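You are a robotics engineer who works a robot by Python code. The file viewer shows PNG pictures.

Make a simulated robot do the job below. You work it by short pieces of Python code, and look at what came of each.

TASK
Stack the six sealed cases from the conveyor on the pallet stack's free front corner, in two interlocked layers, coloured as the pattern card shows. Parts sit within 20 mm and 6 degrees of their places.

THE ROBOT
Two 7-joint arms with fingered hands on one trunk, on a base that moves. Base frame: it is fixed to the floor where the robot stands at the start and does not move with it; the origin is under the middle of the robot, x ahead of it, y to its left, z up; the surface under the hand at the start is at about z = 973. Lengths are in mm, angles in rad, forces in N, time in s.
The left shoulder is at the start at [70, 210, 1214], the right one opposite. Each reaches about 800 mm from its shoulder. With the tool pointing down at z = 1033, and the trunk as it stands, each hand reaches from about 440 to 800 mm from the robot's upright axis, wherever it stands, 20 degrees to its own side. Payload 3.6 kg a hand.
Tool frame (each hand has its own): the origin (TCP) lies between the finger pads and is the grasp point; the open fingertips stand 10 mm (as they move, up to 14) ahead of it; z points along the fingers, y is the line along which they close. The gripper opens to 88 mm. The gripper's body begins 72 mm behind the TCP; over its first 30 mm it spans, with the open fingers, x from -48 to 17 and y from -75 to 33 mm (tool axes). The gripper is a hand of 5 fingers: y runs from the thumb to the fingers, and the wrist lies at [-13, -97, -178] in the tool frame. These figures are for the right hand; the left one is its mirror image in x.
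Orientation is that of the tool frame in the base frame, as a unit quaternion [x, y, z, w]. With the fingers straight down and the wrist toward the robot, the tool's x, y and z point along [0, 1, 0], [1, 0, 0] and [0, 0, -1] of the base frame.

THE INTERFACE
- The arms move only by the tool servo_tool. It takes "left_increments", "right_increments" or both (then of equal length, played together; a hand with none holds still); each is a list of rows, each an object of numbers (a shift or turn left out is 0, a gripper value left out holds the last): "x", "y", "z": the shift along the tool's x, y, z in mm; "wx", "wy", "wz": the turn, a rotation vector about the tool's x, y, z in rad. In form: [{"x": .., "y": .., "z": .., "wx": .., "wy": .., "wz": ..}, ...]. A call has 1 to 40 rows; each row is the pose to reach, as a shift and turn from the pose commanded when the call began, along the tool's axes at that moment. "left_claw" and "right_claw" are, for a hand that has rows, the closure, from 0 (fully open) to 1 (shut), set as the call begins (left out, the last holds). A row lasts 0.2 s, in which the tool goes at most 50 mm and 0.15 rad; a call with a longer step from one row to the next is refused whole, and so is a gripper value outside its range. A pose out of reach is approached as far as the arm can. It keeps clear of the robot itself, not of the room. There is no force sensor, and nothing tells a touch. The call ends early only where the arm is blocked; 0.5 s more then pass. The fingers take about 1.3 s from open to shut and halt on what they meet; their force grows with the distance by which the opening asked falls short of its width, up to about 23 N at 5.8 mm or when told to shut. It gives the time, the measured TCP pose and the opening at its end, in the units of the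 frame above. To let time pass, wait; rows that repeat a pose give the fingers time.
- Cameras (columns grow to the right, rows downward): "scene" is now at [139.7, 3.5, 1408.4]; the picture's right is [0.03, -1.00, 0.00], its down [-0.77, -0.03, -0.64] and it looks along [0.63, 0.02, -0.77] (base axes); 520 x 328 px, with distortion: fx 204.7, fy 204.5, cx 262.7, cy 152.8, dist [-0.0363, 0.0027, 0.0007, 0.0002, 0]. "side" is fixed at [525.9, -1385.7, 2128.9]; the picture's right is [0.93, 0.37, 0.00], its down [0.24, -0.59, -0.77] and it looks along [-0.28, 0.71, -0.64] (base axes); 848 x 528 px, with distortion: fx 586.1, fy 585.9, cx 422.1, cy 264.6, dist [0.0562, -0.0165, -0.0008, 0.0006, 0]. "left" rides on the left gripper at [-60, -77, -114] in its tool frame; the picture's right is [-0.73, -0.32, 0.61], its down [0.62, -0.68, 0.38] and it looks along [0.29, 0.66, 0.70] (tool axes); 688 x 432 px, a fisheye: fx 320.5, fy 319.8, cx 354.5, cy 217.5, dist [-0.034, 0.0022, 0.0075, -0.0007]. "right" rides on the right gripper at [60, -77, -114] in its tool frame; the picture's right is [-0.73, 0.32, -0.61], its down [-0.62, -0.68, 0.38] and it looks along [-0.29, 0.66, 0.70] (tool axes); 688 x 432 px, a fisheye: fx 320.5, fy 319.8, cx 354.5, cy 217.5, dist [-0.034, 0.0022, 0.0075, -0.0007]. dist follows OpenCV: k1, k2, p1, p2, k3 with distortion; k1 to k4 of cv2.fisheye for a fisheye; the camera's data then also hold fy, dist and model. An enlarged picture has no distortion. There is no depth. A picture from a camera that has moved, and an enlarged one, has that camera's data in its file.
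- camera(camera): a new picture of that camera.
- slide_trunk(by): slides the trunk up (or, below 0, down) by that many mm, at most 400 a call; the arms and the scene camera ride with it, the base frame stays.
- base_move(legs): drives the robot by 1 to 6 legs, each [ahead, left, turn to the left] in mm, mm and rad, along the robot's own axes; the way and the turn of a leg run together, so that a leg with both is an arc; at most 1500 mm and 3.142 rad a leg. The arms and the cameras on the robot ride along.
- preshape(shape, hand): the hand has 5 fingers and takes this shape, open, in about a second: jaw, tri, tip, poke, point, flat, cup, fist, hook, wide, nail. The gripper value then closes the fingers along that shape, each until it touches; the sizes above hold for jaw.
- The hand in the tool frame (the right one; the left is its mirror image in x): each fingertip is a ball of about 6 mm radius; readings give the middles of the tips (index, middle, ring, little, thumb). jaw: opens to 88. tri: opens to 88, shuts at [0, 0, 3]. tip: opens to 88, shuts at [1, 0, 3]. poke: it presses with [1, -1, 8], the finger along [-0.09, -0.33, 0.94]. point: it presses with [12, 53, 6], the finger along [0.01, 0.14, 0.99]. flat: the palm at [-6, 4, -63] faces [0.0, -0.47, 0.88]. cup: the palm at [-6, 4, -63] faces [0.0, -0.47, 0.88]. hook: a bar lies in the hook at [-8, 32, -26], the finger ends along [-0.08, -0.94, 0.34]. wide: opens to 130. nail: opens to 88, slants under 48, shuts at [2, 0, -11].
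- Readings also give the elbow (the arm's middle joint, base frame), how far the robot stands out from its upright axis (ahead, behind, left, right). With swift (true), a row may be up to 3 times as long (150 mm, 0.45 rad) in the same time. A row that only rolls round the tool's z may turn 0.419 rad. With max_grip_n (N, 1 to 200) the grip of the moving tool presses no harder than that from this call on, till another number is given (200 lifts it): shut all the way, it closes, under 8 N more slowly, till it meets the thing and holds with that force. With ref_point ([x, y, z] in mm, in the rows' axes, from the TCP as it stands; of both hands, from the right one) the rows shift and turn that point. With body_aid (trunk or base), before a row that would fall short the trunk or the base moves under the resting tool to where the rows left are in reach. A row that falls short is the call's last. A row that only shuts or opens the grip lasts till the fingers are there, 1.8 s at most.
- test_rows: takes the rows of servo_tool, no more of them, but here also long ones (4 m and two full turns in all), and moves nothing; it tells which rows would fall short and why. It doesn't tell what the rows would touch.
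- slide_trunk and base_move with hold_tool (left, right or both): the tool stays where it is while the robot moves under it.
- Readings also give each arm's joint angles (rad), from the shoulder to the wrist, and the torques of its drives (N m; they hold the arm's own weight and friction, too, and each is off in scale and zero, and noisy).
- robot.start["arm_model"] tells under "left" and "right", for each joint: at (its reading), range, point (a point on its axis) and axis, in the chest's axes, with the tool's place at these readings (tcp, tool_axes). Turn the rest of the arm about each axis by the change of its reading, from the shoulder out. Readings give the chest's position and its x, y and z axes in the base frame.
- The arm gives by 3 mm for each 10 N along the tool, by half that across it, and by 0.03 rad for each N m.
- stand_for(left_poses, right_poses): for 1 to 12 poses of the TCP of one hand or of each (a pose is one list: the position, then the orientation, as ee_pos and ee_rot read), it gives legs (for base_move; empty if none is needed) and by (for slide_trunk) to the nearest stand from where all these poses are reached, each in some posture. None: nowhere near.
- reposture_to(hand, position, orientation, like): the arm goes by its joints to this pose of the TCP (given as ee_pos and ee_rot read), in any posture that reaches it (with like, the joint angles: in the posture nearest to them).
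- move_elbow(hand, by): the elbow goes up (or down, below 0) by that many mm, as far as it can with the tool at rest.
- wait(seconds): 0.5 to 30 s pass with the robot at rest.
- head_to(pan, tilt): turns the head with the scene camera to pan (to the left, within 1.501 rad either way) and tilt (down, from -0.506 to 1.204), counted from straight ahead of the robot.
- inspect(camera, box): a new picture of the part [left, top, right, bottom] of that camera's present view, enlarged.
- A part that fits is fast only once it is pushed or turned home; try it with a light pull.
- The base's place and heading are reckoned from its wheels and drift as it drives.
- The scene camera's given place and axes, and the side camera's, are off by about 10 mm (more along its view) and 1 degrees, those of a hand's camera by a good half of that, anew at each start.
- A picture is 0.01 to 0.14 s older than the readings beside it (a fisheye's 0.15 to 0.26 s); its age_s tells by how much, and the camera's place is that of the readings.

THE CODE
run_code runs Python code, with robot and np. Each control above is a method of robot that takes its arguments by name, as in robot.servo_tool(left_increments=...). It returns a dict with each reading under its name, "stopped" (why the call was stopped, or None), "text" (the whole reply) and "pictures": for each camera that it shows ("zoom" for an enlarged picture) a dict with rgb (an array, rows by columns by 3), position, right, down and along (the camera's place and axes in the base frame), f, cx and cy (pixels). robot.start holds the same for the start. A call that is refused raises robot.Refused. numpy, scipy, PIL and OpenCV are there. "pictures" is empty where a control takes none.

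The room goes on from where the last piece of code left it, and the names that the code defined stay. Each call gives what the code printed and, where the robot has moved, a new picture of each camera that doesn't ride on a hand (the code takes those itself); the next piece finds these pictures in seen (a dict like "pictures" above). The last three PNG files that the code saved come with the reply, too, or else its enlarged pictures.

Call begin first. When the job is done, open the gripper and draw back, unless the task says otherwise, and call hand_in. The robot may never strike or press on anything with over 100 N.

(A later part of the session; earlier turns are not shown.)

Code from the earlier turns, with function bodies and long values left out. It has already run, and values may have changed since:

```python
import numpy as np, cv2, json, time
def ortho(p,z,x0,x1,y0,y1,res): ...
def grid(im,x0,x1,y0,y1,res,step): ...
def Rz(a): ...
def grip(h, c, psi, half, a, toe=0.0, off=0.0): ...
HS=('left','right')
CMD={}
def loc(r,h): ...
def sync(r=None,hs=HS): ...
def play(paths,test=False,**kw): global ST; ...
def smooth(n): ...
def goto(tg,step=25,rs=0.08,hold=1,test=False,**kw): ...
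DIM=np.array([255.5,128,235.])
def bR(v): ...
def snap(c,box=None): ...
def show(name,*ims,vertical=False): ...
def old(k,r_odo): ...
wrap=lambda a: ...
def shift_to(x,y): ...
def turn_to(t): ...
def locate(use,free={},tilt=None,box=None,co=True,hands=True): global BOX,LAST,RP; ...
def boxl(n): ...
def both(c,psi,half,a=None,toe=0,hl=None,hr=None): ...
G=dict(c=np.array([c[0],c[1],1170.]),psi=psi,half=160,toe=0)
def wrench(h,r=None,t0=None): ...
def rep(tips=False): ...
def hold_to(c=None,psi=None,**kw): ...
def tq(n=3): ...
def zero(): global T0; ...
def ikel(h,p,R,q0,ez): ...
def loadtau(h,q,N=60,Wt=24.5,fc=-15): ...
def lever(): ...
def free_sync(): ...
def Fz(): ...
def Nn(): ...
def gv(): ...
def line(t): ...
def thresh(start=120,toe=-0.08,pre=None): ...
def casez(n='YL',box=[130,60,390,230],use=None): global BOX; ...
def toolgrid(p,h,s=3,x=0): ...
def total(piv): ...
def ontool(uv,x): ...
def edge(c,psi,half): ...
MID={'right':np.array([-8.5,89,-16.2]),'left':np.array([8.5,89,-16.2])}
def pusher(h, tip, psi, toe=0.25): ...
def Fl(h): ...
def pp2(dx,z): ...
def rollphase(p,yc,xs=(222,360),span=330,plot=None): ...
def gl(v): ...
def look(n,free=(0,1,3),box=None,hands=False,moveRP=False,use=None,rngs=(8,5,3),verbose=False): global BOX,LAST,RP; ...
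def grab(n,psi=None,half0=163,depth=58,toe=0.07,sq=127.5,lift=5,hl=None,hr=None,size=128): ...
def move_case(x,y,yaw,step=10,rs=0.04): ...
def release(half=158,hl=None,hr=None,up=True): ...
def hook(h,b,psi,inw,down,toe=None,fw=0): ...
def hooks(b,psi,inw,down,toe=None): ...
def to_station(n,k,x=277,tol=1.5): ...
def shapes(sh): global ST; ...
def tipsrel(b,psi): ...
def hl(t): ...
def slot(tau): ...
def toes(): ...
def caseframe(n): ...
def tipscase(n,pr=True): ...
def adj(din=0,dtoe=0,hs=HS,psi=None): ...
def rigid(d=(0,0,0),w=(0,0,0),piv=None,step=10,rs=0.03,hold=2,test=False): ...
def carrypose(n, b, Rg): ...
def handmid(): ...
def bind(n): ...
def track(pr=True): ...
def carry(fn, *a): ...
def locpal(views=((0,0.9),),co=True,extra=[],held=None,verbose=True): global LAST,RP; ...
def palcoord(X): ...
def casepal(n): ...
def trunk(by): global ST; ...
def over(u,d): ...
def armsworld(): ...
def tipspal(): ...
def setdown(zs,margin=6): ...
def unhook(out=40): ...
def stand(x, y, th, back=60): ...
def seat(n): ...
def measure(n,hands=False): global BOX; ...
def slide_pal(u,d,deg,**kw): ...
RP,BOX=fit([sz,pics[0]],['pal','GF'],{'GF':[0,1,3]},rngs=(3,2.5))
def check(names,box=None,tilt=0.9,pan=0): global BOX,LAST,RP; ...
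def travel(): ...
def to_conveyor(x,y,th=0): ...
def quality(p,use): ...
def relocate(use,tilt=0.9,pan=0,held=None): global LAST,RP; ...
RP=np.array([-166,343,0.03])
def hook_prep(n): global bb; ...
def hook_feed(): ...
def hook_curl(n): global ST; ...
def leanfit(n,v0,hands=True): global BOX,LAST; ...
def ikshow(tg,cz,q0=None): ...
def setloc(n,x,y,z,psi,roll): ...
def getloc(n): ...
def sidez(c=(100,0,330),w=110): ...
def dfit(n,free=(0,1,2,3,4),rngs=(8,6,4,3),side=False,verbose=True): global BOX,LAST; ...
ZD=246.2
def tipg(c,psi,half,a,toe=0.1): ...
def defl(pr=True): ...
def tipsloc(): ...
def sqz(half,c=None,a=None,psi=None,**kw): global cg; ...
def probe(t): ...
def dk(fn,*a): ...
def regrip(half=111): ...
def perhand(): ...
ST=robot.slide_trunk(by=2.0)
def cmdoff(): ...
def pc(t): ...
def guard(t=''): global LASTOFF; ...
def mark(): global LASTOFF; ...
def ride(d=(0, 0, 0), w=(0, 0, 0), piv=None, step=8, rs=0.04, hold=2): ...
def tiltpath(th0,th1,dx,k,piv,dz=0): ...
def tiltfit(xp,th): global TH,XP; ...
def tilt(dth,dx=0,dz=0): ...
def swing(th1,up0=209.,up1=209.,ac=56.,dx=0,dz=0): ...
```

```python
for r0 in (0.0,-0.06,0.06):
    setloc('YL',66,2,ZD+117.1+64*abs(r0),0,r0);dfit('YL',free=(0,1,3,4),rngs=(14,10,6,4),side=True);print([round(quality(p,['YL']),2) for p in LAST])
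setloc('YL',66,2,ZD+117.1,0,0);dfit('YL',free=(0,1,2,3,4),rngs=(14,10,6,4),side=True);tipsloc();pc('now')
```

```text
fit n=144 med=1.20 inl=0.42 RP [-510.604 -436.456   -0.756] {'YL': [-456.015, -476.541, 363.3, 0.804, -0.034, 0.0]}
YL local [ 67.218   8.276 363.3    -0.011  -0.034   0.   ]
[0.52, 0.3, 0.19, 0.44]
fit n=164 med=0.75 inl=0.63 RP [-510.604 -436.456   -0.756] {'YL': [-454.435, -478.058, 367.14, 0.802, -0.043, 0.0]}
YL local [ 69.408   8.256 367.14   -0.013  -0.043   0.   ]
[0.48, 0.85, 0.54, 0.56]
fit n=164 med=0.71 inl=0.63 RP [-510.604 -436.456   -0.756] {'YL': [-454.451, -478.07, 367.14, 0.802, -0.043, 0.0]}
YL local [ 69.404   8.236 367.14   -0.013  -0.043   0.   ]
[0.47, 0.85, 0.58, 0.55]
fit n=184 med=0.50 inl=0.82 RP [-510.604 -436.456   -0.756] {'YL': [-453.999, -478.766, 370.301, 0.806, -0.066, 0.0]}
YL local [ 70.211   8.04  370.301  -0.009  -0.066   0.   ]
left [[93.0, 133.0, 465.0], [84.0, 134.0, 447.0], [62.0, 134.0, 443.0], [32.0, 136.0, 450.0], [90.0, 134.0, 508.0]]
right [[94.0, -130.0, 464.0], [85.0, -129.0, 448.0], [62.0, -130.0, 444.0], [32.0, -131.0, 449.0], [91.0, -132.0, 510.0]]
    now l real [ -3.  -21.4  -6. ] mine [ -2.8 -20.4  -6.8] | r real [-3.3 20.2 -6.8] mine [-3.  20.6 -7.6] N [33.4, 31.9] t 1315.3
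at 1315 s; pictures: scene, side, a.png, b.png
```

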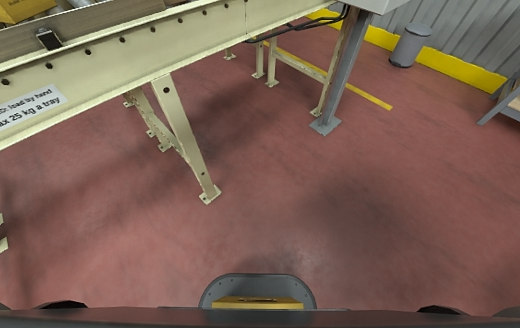

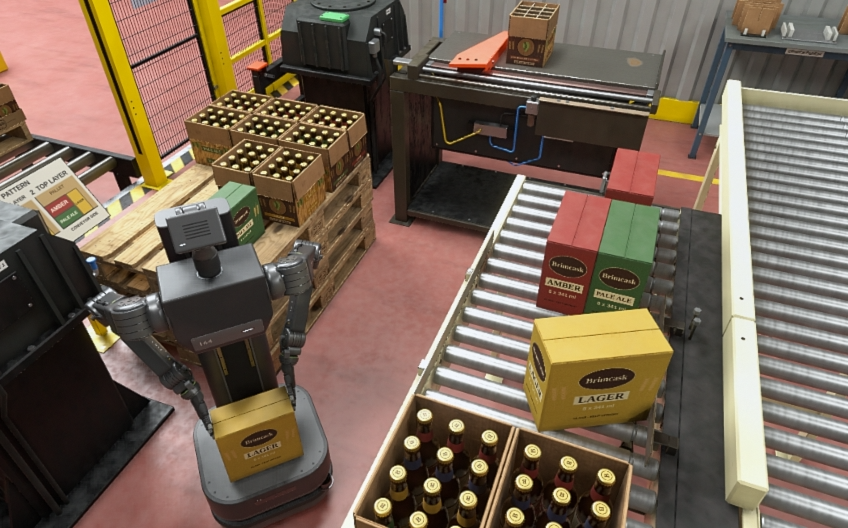

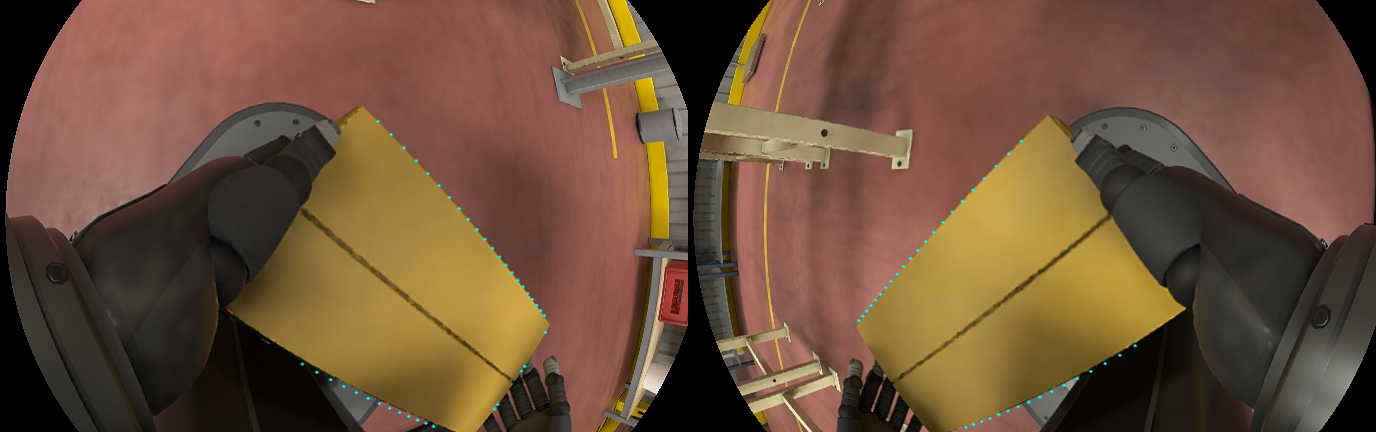

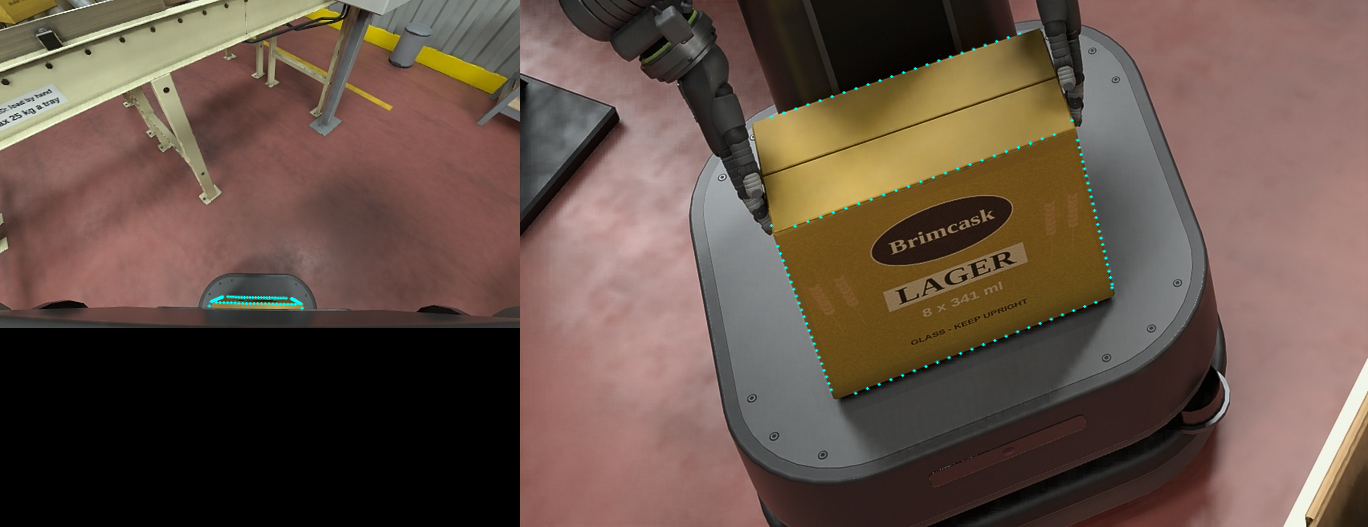

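```python
rigid([13,0,5],step=4);pc('level')
def spread(by,up=0,**kw):
    kw.setdefault('step',6);kw.setdefault('hold',2);return goto({h:(CMD[h][0]+Rz(G['psi'])@[0,by*(1 if h=='left' else -1),up],CMD[h][1]) for h in HS},**kw)
G['psi']=0
spread(44);sync()
goto(tipg([95,4,520],0,165,1.5));sync()
setloc('YL',75,6,ZD+117.1,0,0);dfit('YL',free=(0,1,2,3,4),rngs=(10,6,4,3),side=False);tipsloc()
```

```text
level l real [ -2.3 -18.8  -1.8] mine [ -2.2 -18.1  -2.7] | r real [-1.9 20.  -3.3] mine [-1.9 20.5 -3.6] N [31.9, 28.8] t 1317.1
fit n=155 med=0.39 inl=0.78 RP [-510.604 -436.456   -0.756] {'YL': [-455.373, -486.932, 363.8, 0.807, 0.031, 0.0]}
YL local [ 74.813   1.155 363.8    -0.008   0.031   0.   ]
left [[114.0, 164.0, 531.0], [95.0, 167.0, 520.0], [77.0, 167.0, 526.0], [56.0, 170.0, 547.0], [135.0, 172.0, 570.0]]
right [[113.0, -164.0, 533.0], [96.0, -163.0, 520.0], [76.0, -162.0, 529.0], [56.0, -166.0, 547.0], [135.0, -170.0, 572.0]]
at 1324 s; pictures: scene, side, a.png, b.png
```

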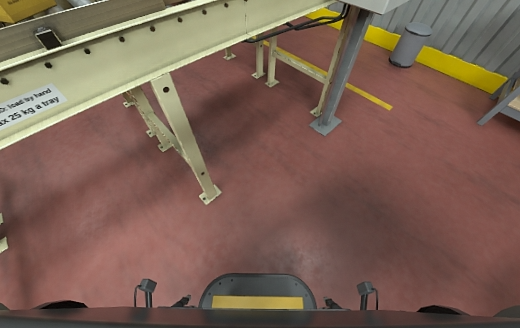

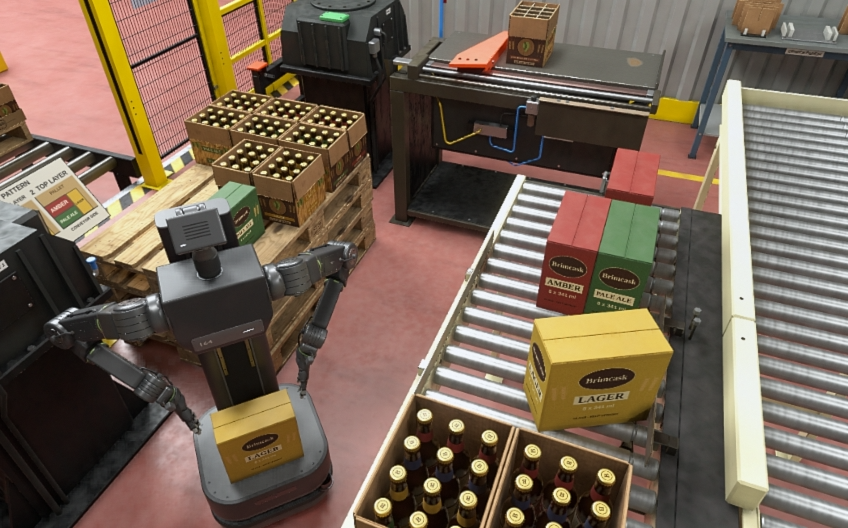

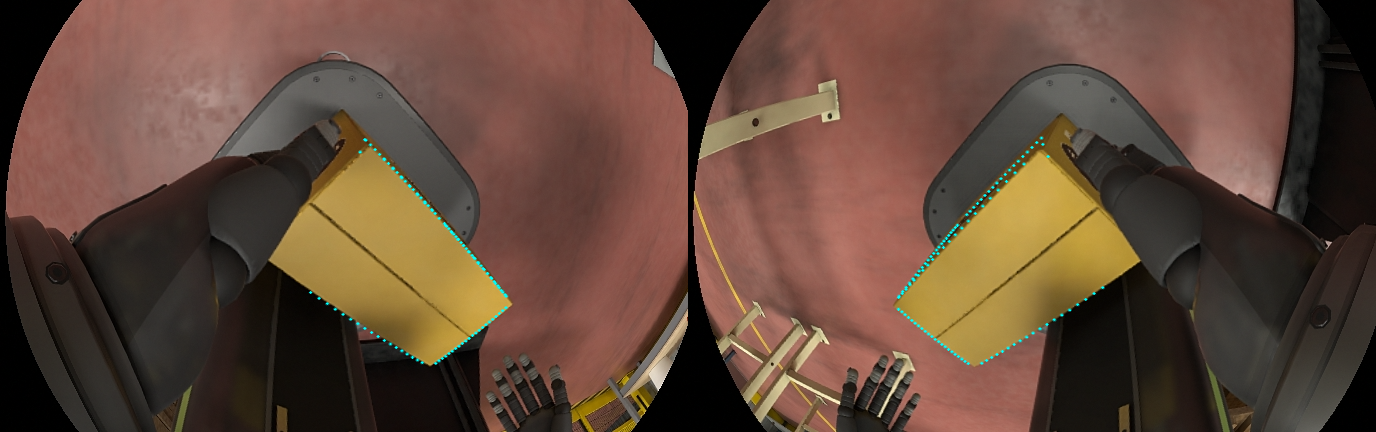

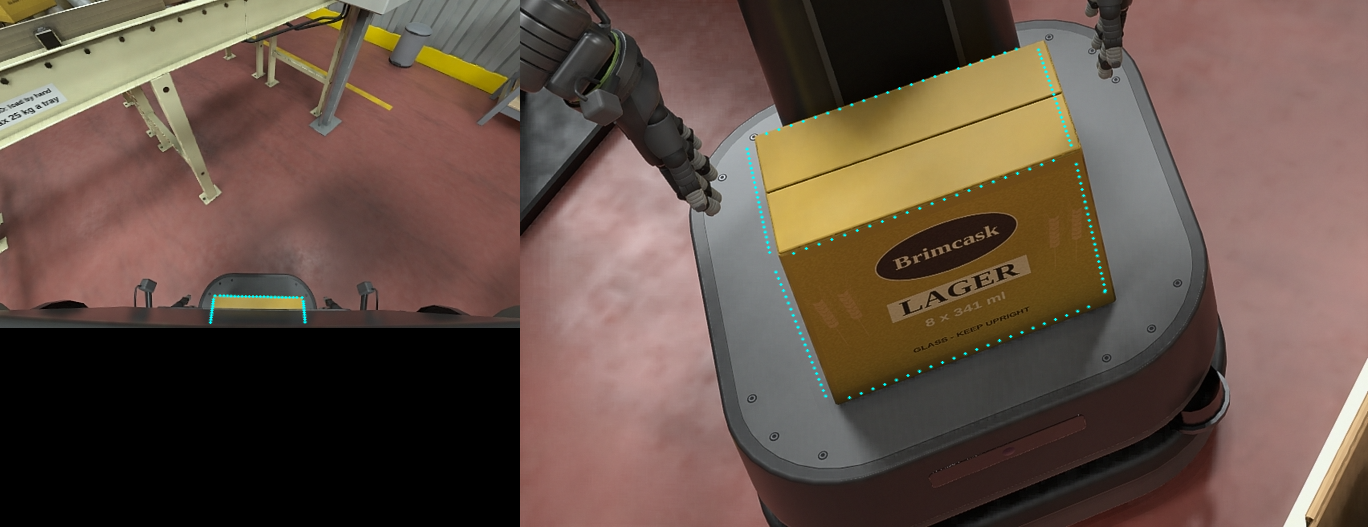

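```python
ims=[]
for c,box in (('left',[150,20,510,330]),('right',[190,20,550,330])):
    p=snap(c,box);im=ortho(p,ZD,-20,280,-280,280,0.6);ims.append(grid(im,-20,280,-280,280,0.6,50))
print(ims[0].shape)
show('a.png',*[np.array(i) for i in ims],vertical=True)
```

```text
(500, 934, 3)
at 1324 s; pictures: a.png
```

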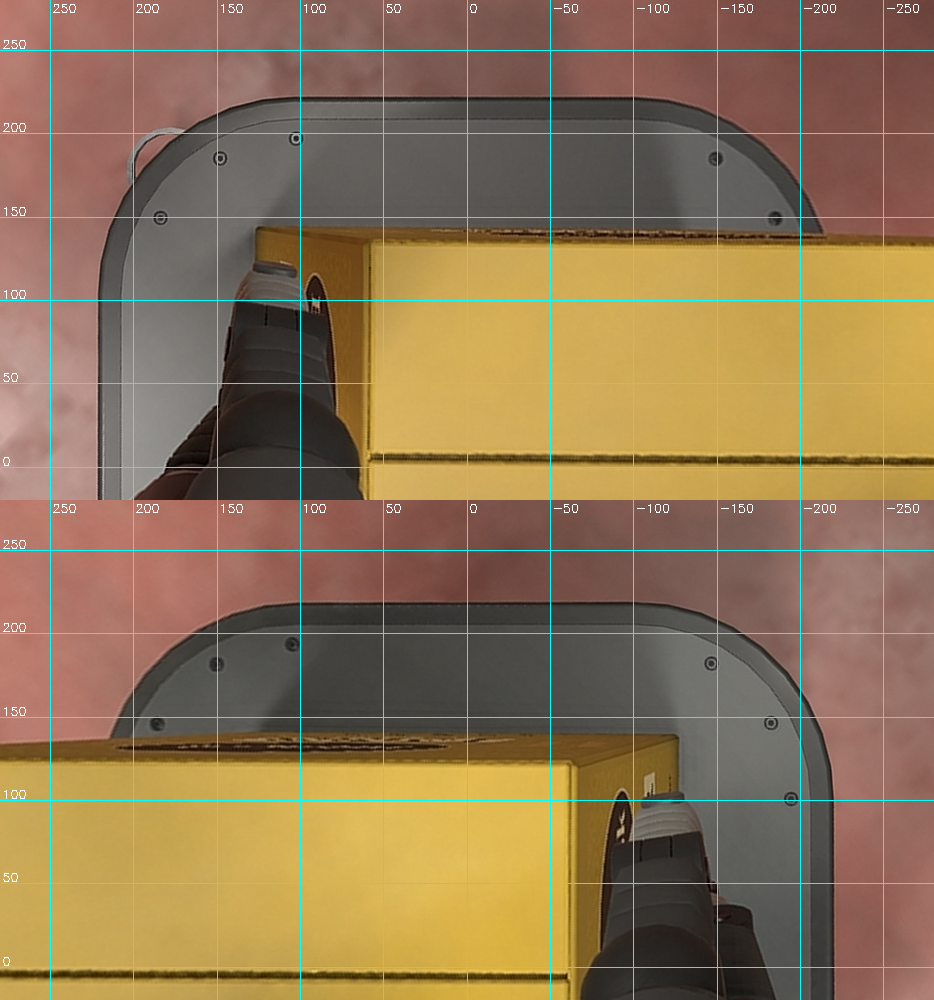

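```python
def probe_pt(x,y,zs=(262,256,251,247),psi=np.pi/4):
    h='left';_,R=grip(h,[0,0,0],-np.pi/4,100,1.57,0.0,0)   # flat of the hand across the diagonal
    T=lambda z:{h:(np.array([x,y,z])-R@MID[h],R)}
    tr=goto(T(290),test=True);assert tr['text'].startswith('every'),tr['text'][:300]
    goto(T(290),step=20)
    for z in zs:
        tr=goto(T(z),test=True)
        if not tr['text'].startswith('every'): print(z,tr['text'][:160]);break
        goto(T(z),step=5,hold=2);p,R_=loc(ST,h);t=np.array(ST[h+'_fingertips'])[1]@R_.T+p
        print('  at',(x,y),'asked',z,'tip',t.round(1),'give z %.1f'%(p-CMD[h][0])[2])
        if ST['stopped'] or t[2]-z>4: break
    goto(T(300),step=15);sync()
goto({'left':tipg([190,40,530],0,175,1.5)['left']})
_,R=grip('left',[0,0,0],-np.pi/4,100,1.57,0.0,0);goto({'left':(np.array([195,205,500])-R@MID['left'],R)})
goto({'left':(np.array([195,205,330])-R@MID['left'],R)});armsworld()
probe_pt(192,192,zs=(262,252,244,236))
show('b.png',sidez()['rgb'])
```

```text
left elbow [-192. -194.  765.] wrist [-174. -414.  572.]
right elbow [-886. -645.  884.] wrist [-625. -662.  753.]
  at (192, 192) asked 262 tip [191.3 192.4 262.5] give z 0.3
252 left hand would fall short: row 1, 2 (row 1: the arm would meet the robot's body; short by 5.0 mm and 0.0 rad; no clear posture reaches the last pose from here;
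at 1334 s; pictures: scene, side, b.png
```

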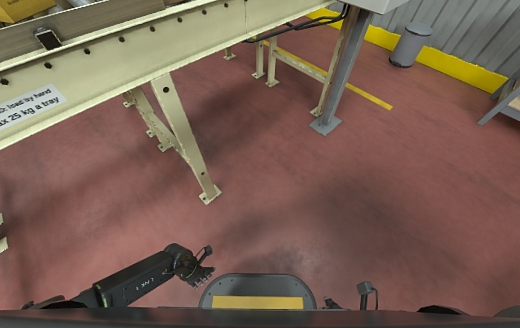

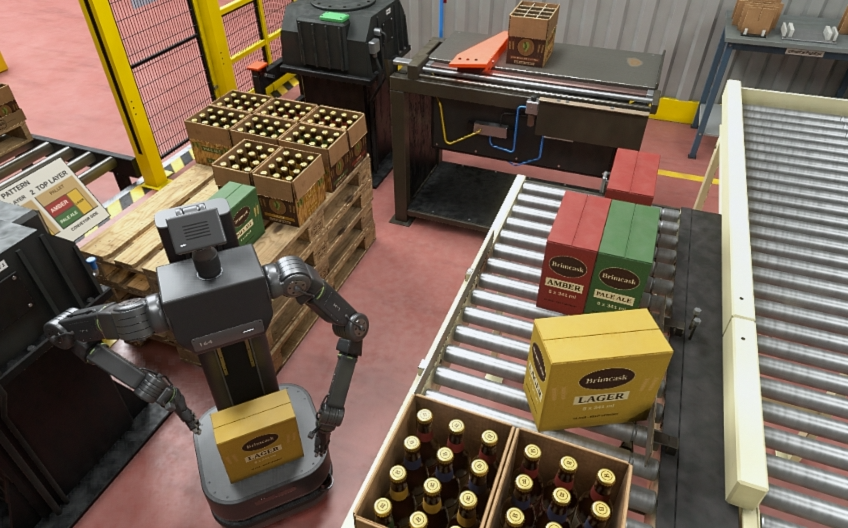

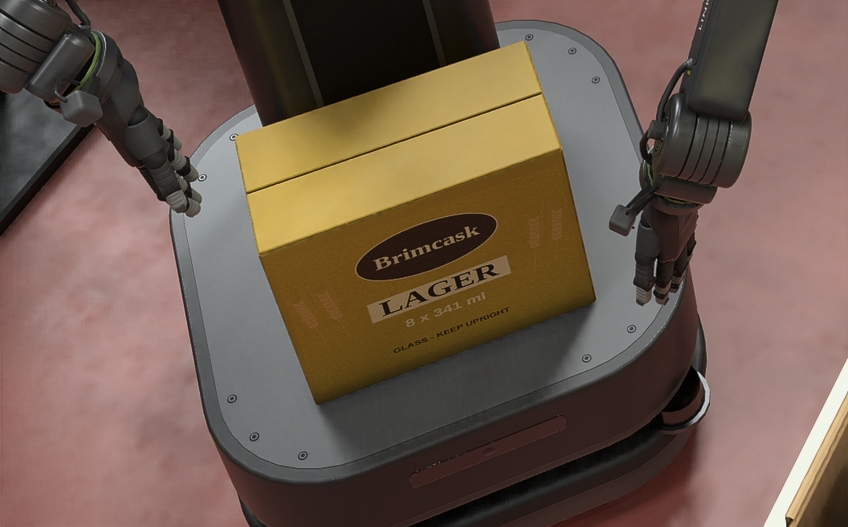

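```python
import re
def firstfail(path,h):
    r=play({h:path},test=True);t=r['text']
    if t.startswith('every'): return None,''
    m=re.search(r'row (\d+)',t);return int(m.group(1))-1,t[:150]
def scan(h,start,dirv,z,psi,n=36,step=3):
    _,R=grip(h,[0,0,0],psi,100,1.57,0.0,0);S=np.array([start[0],start[1],z],float);d=np.array([dirv[0],dirv[1],dirv[2] if len(dirv)>2 else 0.]);d/=np.linalg.norm(d)
    pts=[S+[0,0,330-z],S]+[S+d*step*(i+1) for i in range(n)]
    k,t=firstfail([(p-R@MID[h],R) for p in pts],h)
    print(start,dirv,z,'->',None if k is None else (pts[k].round(),'r=%.0f'%np.hypot(*pts[k][:2])),t[30:110])
scan('left',(250,250),(-1,-1),235,-np.pi/4)
scan('left',(310,60),(-1,0),235,-np.pi/2)
scan('left',(310,150),(-1,0),235,-np.pi/2)
scan('left',(150,310),(0,-1),235,0)
scan('left',(60,310),(0,-1),235,0)
scan('left',(185,60),(0,0,-1),290,-np.pi/2,step=2)
scan('left',(170,170),(0,0,-1),290,-np.pi/4,step=2)
scan('left',(192,192),(0,0,-1),290,-np.pi/4,step=2)
scan('left',(205,205),(0,0,-1),290,-np.pi/4,step=2)
```

```text
(250, 250) (-1, -1) 235 -> (array([195., 195., 235.]), 'r=276') w 28, 29, 30, 31, 32, 33, 34, 35, 36, 37, 38 (row 28: the arm would meet the rob
(310, 60) (-1, 0) 235 -> (array([310.,  60., 235.]), 'r=316') w 2, 3, 4, 5, 6, 7, 8, 9, 10, 11, 12, 13, 14, 15, 16, 17, 18, 19, 20, 21, 22, 23
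(310, 150) (-1, 0) 235 -> (array([310., 150., 235.]), 'r=344') w 2, 3, 4, 5, 6, 7, 8, 9, 26, 27, 28, 29, 30, 31, 32, 33, 34, 35, 36, 37, 38 (ro
(150, 310) (0, -1) 235 -> (array([150., 241., 235.]), 'r=284') w 25, 26, 27, 28, 29, 30, 31, 32, 33, 34, 35, 36, 37, 38 (row 25: the arm would 
(60, 310) (0, -1) 235 -> (array([ 60., 271., 235.]), 'r=278') w 15, 16, 17, 18, 19, 20, 21, 22, 23, 24, 25, 26, 27, 28, 29, 30, 31, 32, 33, 34
Traceback (most recent call last):
  File "code114", line 16, in <module>
    scan('left',(185,60),(0,0,-1),290,-np.pi/2,step=2)
    ~~~~^^^^^^^^^^^^^^^^^^^^^^^^^^^^^^^^^^^^^^^^^^^^^^
  File "code114", line 7, in scan
    _,R=grip(h,[0,0,0],psi,100,1.57,0.0,0);S=np.array([start[0],start[1],z],float);d=np.array([dirv[0],dirv[1],dirv[2] if len(dirv)>2 else 0.]);d/=np.linalg.norm(d)
                                                                                                                                                ^^^^^^^^^^^^^^^^^^^^
numpy._core._exceptions._UFuncOutputCastingError: Cannot cast ufunc 'divide' output from dtype('float64') to dtype('int64') with casting rule 'same_kind'
at 1334 s; pictures: scene, side
```

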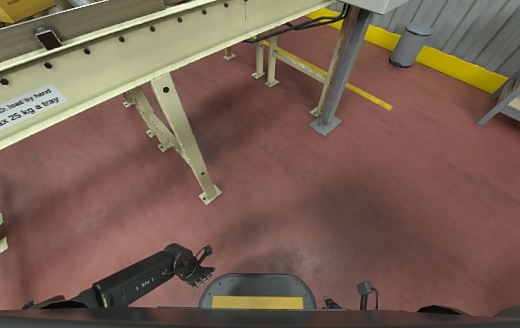

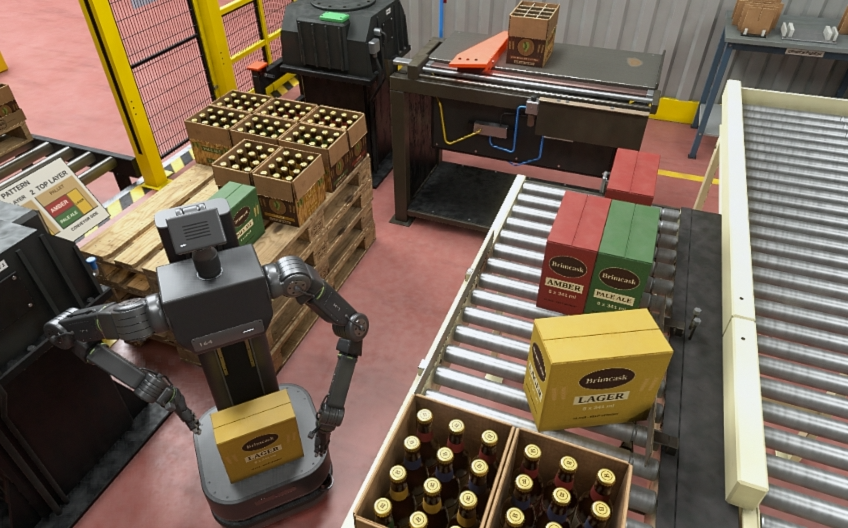

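```python
def scan(h,start,dirv,z,psi,n=36,step=3):
    _,R=grip(h,[0,0,0],psi,100,1.57,0.0,0);S=np.array([start[0],start[1],z],float);d=np.array([dirv[0],dirv[1],dirv[2] if len(dirv)>2 else 0.],float);d/=np.linalg.norm(d)
    pts=[S+[0,0,330-z],S]+[S+d*step*(i+1) for i in range(n)]
    k,t=firstfail([(p-R@MID[h],R) for p in pts],h)
    print(start,dirv,z,'->',None if k is None else (pts[k].round(),'r=%.0f'%np.hypot(*pts[k][:2])),t[t.find('('):][:70])
scan('left',(185,60),(0,0,-1),290,-np.pi/2,step=2)
scan('left',(250,40),(0,0,-1),290,-np.pi/2,step=2)
scan('left',(170,170),(0,0,-1),290,-np.pi/4,step=2)
scan('left',(205,205),(0,0,-1),290,-np.pi/4,step=2)
_,R=grip('left',[0,0,0],-np.pi/4,100,1.57,0.0,0);goto({'left':(np.array([195,205,520])-R@MID['left'],R)})
goto(tipg([85,1,520],0,165,1.5));sync();print(ST['stands out'])
setloc('YL',77,1,ZD+117.1,-0.008,0);dfit('YL',free=(0,1,3),rngs=(6,4,3))
v=getloc('YL');G.update(psi=v[3],a=1.5);cg=np.array([v[0]+2,v[1],ZD+95]);sqz(153,step=18);zero();sqz(114,step=6,hold=3);line('grip');pc('grip')
ride([0,0,5]);ride([197-v[0],-v[1],0],w=[0,0,-v[3]],piv=v[:3]);pc('slid');ride([-2,0,-5]);pc('down');tipsloc()
setloc('YL',195,0,ZD+117.1,0,0);dfit('YL',free=(0,1,2,3,4),rngs=(8,6,4,3))
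```

```text
(185, 60) (0, 0, -1) 290 -> (array([185.,  60., 252.]), 'r=194') (row 21: the arm would meet the robot's body; s
(250, 40) (0, 0, -1) 290 -> (array([250.,  40., 252.]), 'r=253') (row 21: the arm would meet the robot's body; s
(170, 170) (0, 0, -1) 290 -> (array([170., 170., 252.]), 'r=240') (row 21: the arm would meet the robot's body; s
(205, 205) (0, 0, -1) 290 -> None 
[267.0, 267.0, 548.0, 484.0]
fit n=185 med=0.52 inl=0.70 RP [-510.604 -436.456   -0.756] {'YL': [-453.167, -488.426, 363.3, 0.815, 0.0, 0.0]}
YL local [ 77.443   1.581 363.3     0.001   0.      0.   ]
   grip N [23.2, 25.8] Fz [-1.0, 0.4] give [ 0.7 12.8 -1.4] t 1346.8
    grip l real [ -0.8 -12.9  -1. ] mine [ -0.2 -14.8  -0.8] | r real [-1.5 15.8 -1.1] mine [-1.  15.8 -1.1] N [23.2, 25.8] t 1346.8
    slid l real [  6.3 -15.5   0.3] mine [  6.8 -17.7   0.4] | r real [ 4.2 10.4 -1.4] mine [ 4.8 10.7 -1. ] N [22.7, 16.8] t 1352.0
    down l real [  3.  -16.7  -1.3] mine [  3.6 -18.9  -1.3] | r real [ 0.4 13.8 -1.1] mine [ 0.6 14.3 -1. ] N [26.6, 21.3] t 1353.2
left [[212.0, 134.0, 352.0], [193.0, 132.0, 343.0], [175.0, 133.0, 350.0], [155.0, 133.0, 371.0], [233.0, 136.0, 392.0]]
right [[215.0, -126.0, 353.0], [196.0, -129.0, 341.0], [178.0, -131.0, 348.0], [157.0, -130.0, 370.0], [236.0, -131.0, 392.0]]
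fit n=72 med=0.19 inl=0.94 RP [-510.604 -436.456   -0.756] {'YL': [-383.297, -559.532, 385.659, 0.816, 0.024, 0.0]}
YL local [177.059  -2.234 385.659   0.002   0.024   0.   ]
at 1353 s; pictures: scene, side, a.png, b.png
```

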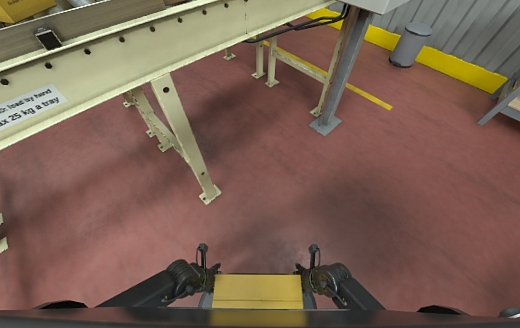

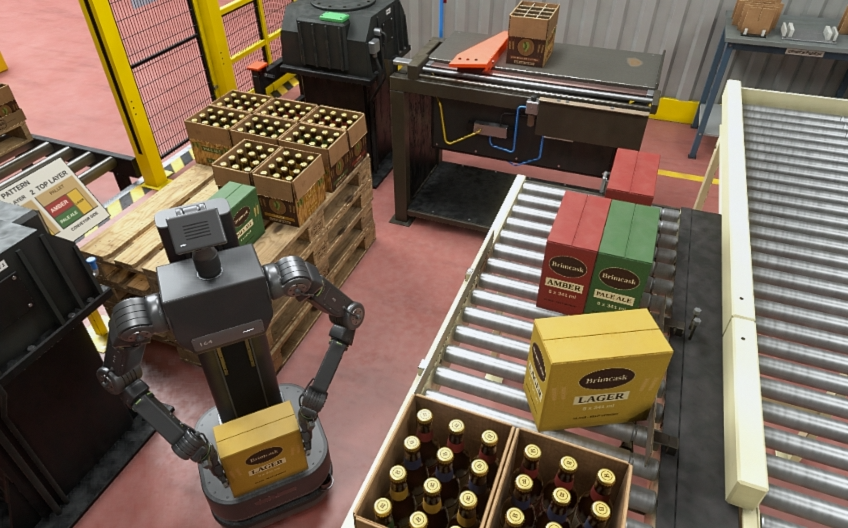

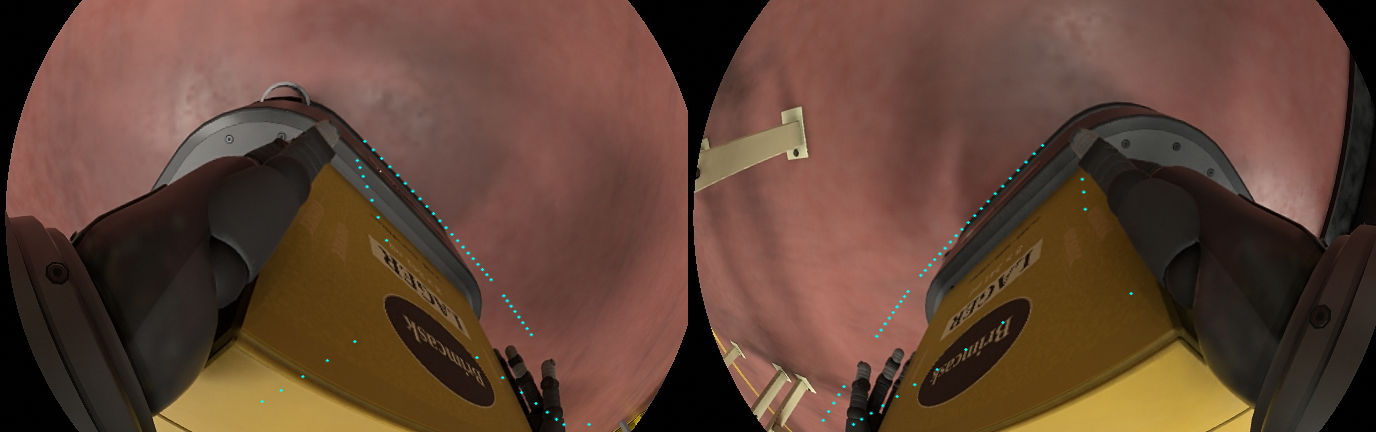

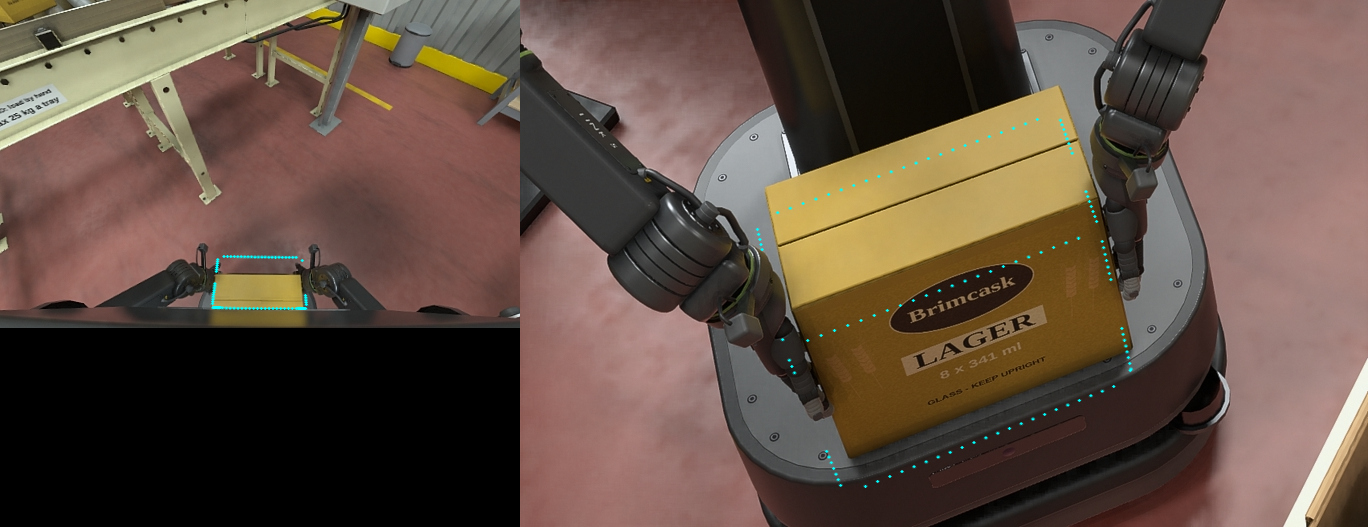

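```python
spread(40);sync()
goto(tipg([170,1,520],0,168,1.5));sync()
setloc('YL',138,1,ZD+117.1,0,0);dfit('YL',free=(0,1,3),rngs=(14,10,6,4,3));print([round(quality(p,['YL']),2) for p in LAST])
```

```text
fit n=178 med=0.48 inl=0.88 RP [-510.604 -436.456   -0.756] {'YL': [-412.079, -526.867, 363.3, 0.816, 0.0, 0.0]}
YL local [133.709   1.793 363.3     0.001   0.      0.   ]
[0.95, 0.97, 0.77, 0.0]
at 1359 s; pictures: scene, side, a.png, b.png
```

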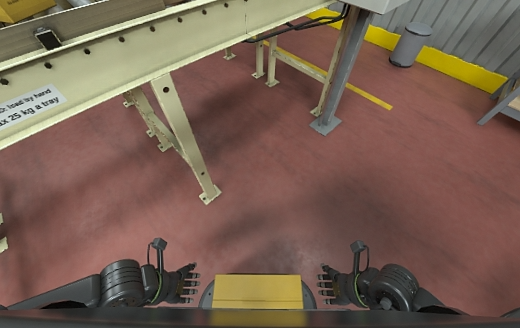

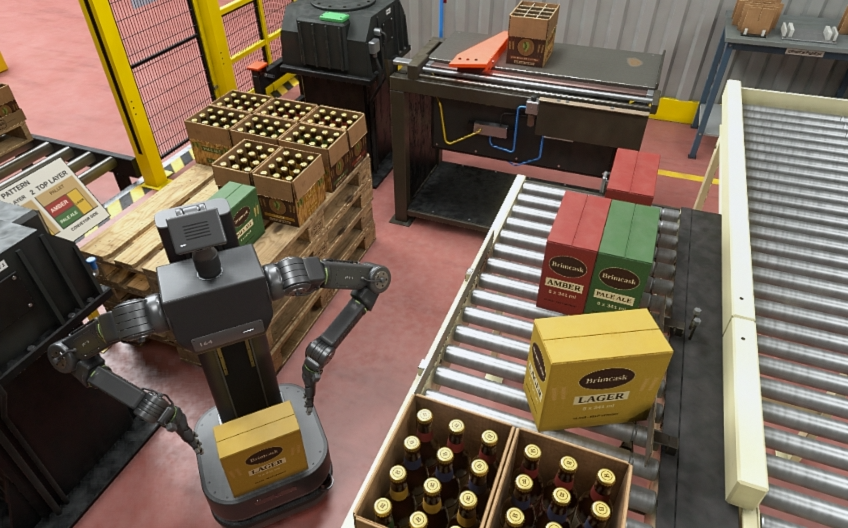

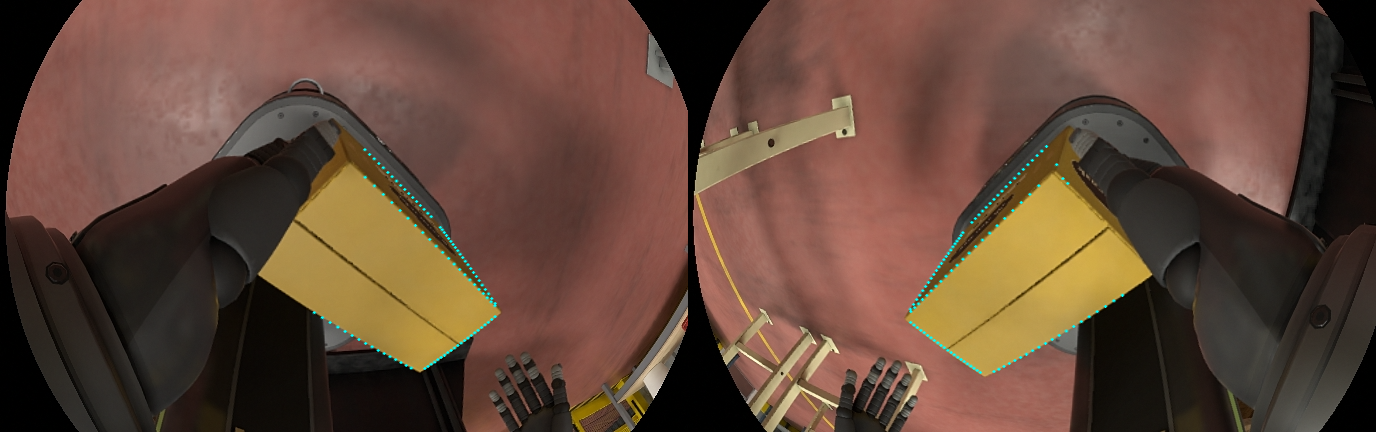

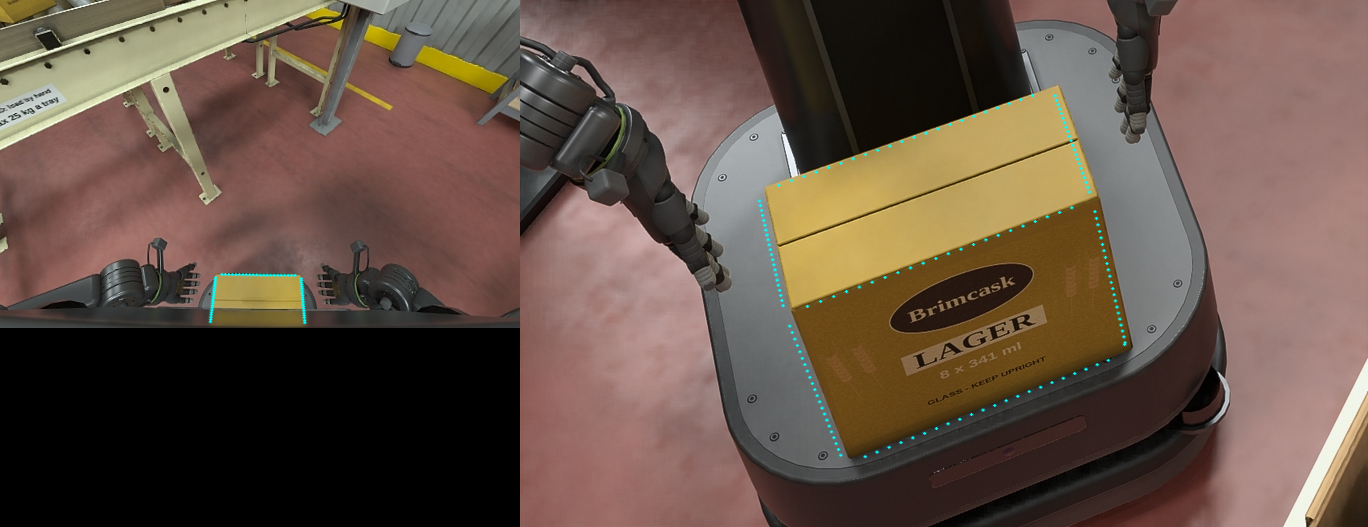

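```python
def tipsface():
    v=getloc('YL');Rb=Rz(-RP[2])@bR(BOX['YL'])
    for h in HS:
        p,R=loc(ST,h);t=(np.array(ST[h+'_fingertips'])@R.T+p-v[:3])@Rb;print('     ',h,'tips (fw, above bottom)',np.c_[-t[:3,1],t[:3,2]+DIM[2]/2].round().tolist())
def dslide(dx,dy=0,up=2,dyaw=0):
    v=getloc('YL');ride([dx,dy,up],w=[0,0,dyaw],piv=v[:3]);pc('slide')
    setloc('YL',v[0]+dx*0.85,v[1]+dy,ZD+117.1,v[3]+dyaw,0);dfit('YL',free=(0,1,3,4),rngs=(14,10,6,4,3),verbose=False);tipsface()
v=getloc('YL');G.update(psi=v[3],a=1.5);cg=np.array([v[0]-4,v[1],ZD+45])
tr=goto(tipg(cg,v[3],153,1.5),test=True);print(tr['text'][:60])
sqz(153,step=18);zero();sqz(109,step=6,hold=3);pc('grip');ride([0,0,6]);line('lift')
dslide(32);dslide(32)
```

```text
every row is in reach
left fingertips at the last pose, as n
    grip l real [ -0.2 -18.6   0.1] mine [ -0.7 -19.8   2.3] | r real [-2.6 20.   0.4] mine [-2.1 19.6 -0.7] N [32.1, 31.8] t 1366.9
   lift N [32.9, 35.2] Fz [23.5, 15.7] give [ 0.1 15.4 -4.1] t 1368.1
    slide l real [  4.3 -21.4   4.7] mine [  3.3 -22.8   6.5] | r real [ 1.6 20.2  1.3] mine [ 1.9 20.   0.9] N [35.8, 32.4] t 1370.1
YL local [160.996   2.799 363.3    -0.001   0.001   0.   ]
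      left tips (fw, above bottom) [[15.0, 57.0], [-4.0, 46.0], [-23.0, 54.0]]
      right tips (fw, above bottom) [[16.0, 63.0], [-2.0, 51.0], [-21.0, 58.0]]
    slide l real [  5.4 -20.9   4.9] mine [  4.8 -22.5   6.5] | r real [ 3.8 19.8  3. ] mine [ 4.1 19.8  2.3] N [36.8, 33.8] t 1372.1
YL local [191.675   2.604 363.3     0.005   0.001   0.   ]
      left tips (fw, above bottom) [[14.0, 59.0], [-3.0, 49.0], [-23.0, 55.0]]
      right tips (fw, above bottom) [[15.0, 64.0], [-4.0, 51.0], [-21.0, 59.0]]
at 1372 s; pictures: scene, side, a.png, b.png
```

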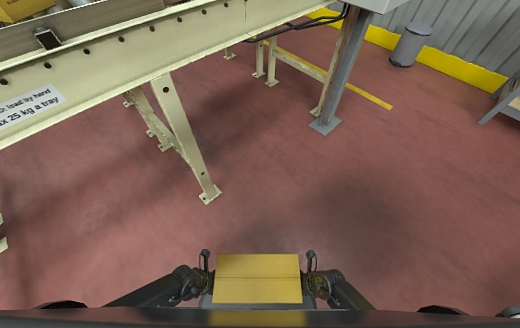

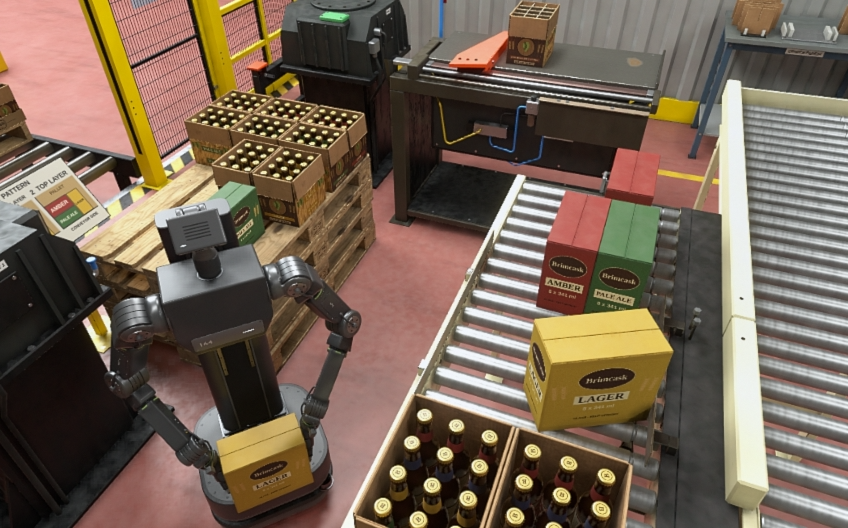

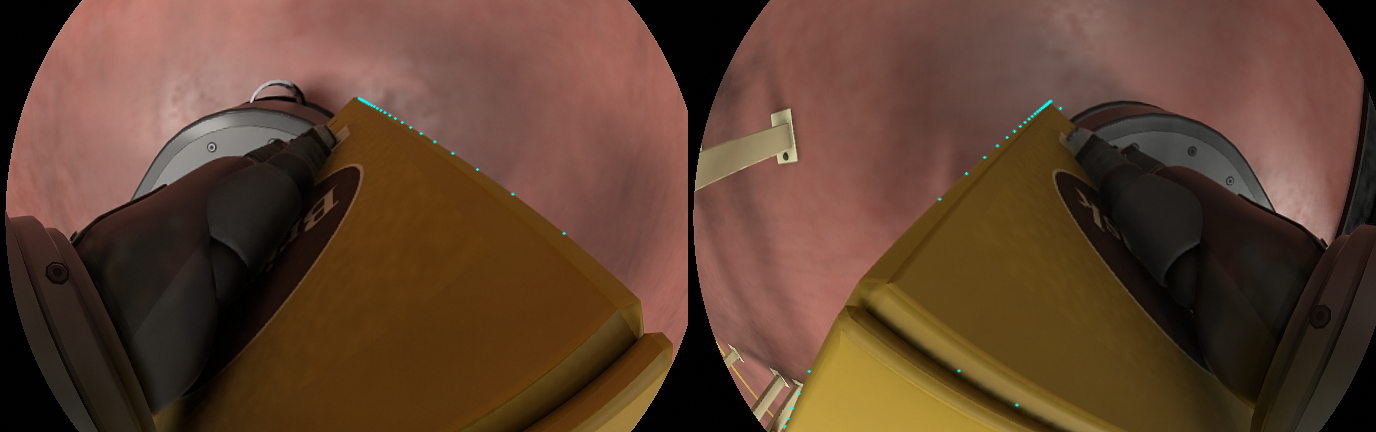

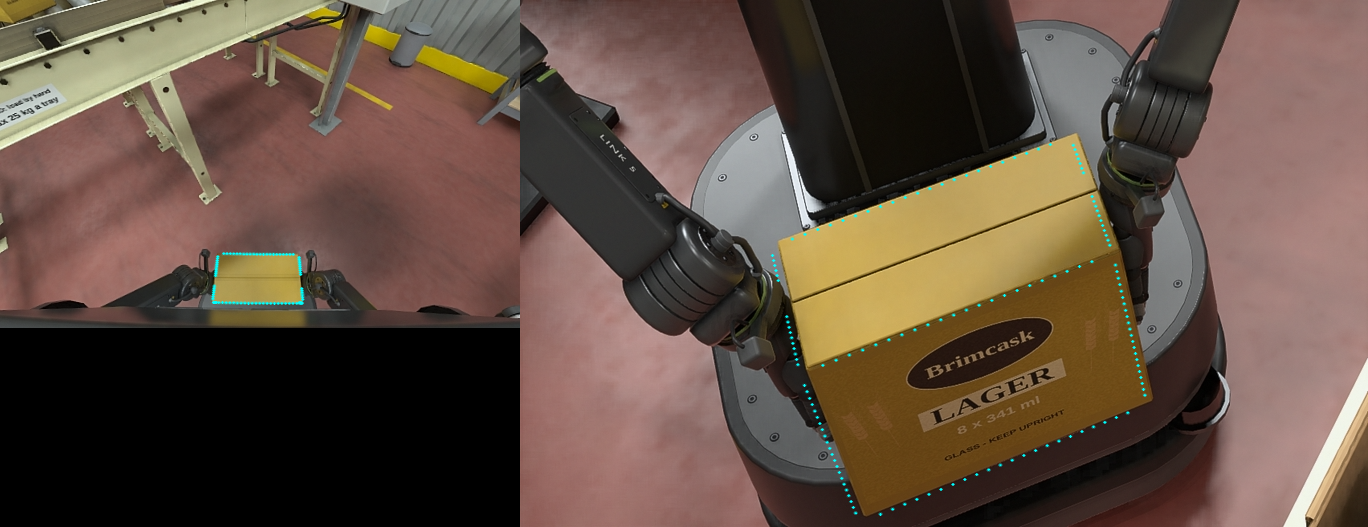

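```python
def bear():
    ride([-3,0,-10],step=4);pc('pressed');dfit('YL',free=(0,1,3,4),rngs=(8,6,4,3),verbose=False)
    lean=BOX['YL'][4];ride([3,0,10],step=4);return lean
dslide(24,up=1);l1=bear()
if abs(l1)<0.015:
    dslide(20,up=1);l2=bear();print(l1,l2)
```

```text
slide l real [  3.1 -21.1   3. ] mine [  2.2 -22.5   4.4] | r real [ 2.9 18.6  2.1] mine [ 3.3 18.8  2. ] N [37.0, 33.9] t 1373.9
YL local [216.478   3.192 363.3    -0.007  -0.002   0.   ]
      left tips (fw, above bottom) [[17.0, 62.0], [-2.0, 50.0], [-22.0, 59.0]]
      right tips (fw, above bottom) [[16.0, 65.0], [-1.0, 54.0], [-22.0, 61.0]]
    pressed l real [ -0.3 -24.1  -2.4] mine [ -1.2 -25.3  -1.3] | r real [ 2.5 22.8 -2.4] mine [ 2.8 22.1 -3.2] N [34.2, 30.9] t 1375.5
YL local [216.908   3.902 363.3    -0.006   0.      0.   ]
    slide l real [  4.7 -20.5   3.8] mine [  3.5 -21.7   6. ] | r real [ 3.8 19.2  3.2] mine [ 4.4 19.1  2.3] N [35.7, 33.7] t 1378.7
YL local [235.29    4.336 363.3    -0.001   0.013   0.   ]
      left tips (fw, above bottom) [[17.0, 62.0], [-2.0, 52.0], [-20.0, 58.0]]
      right tips (fw, above bottom) [[16.0, 65.0], [-1.0, 53.0], [-20.0, 61.0]]
    pressed l real [  0.7 -23.6   0.2] mine [ -0.1 -24.7   1.7] | r real [ 0.5 22.2 -2.3] mine [ 1.1 21.9 -2.8] N [34.2, 32.8] t 1380.3
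YL local [234.339   3.846 363.3     0.001   0.003   0.   ]
0.0002493066905986689 0.0028309972427204688
at 1382 s; pictures: scene, side, a.png, b.png
```

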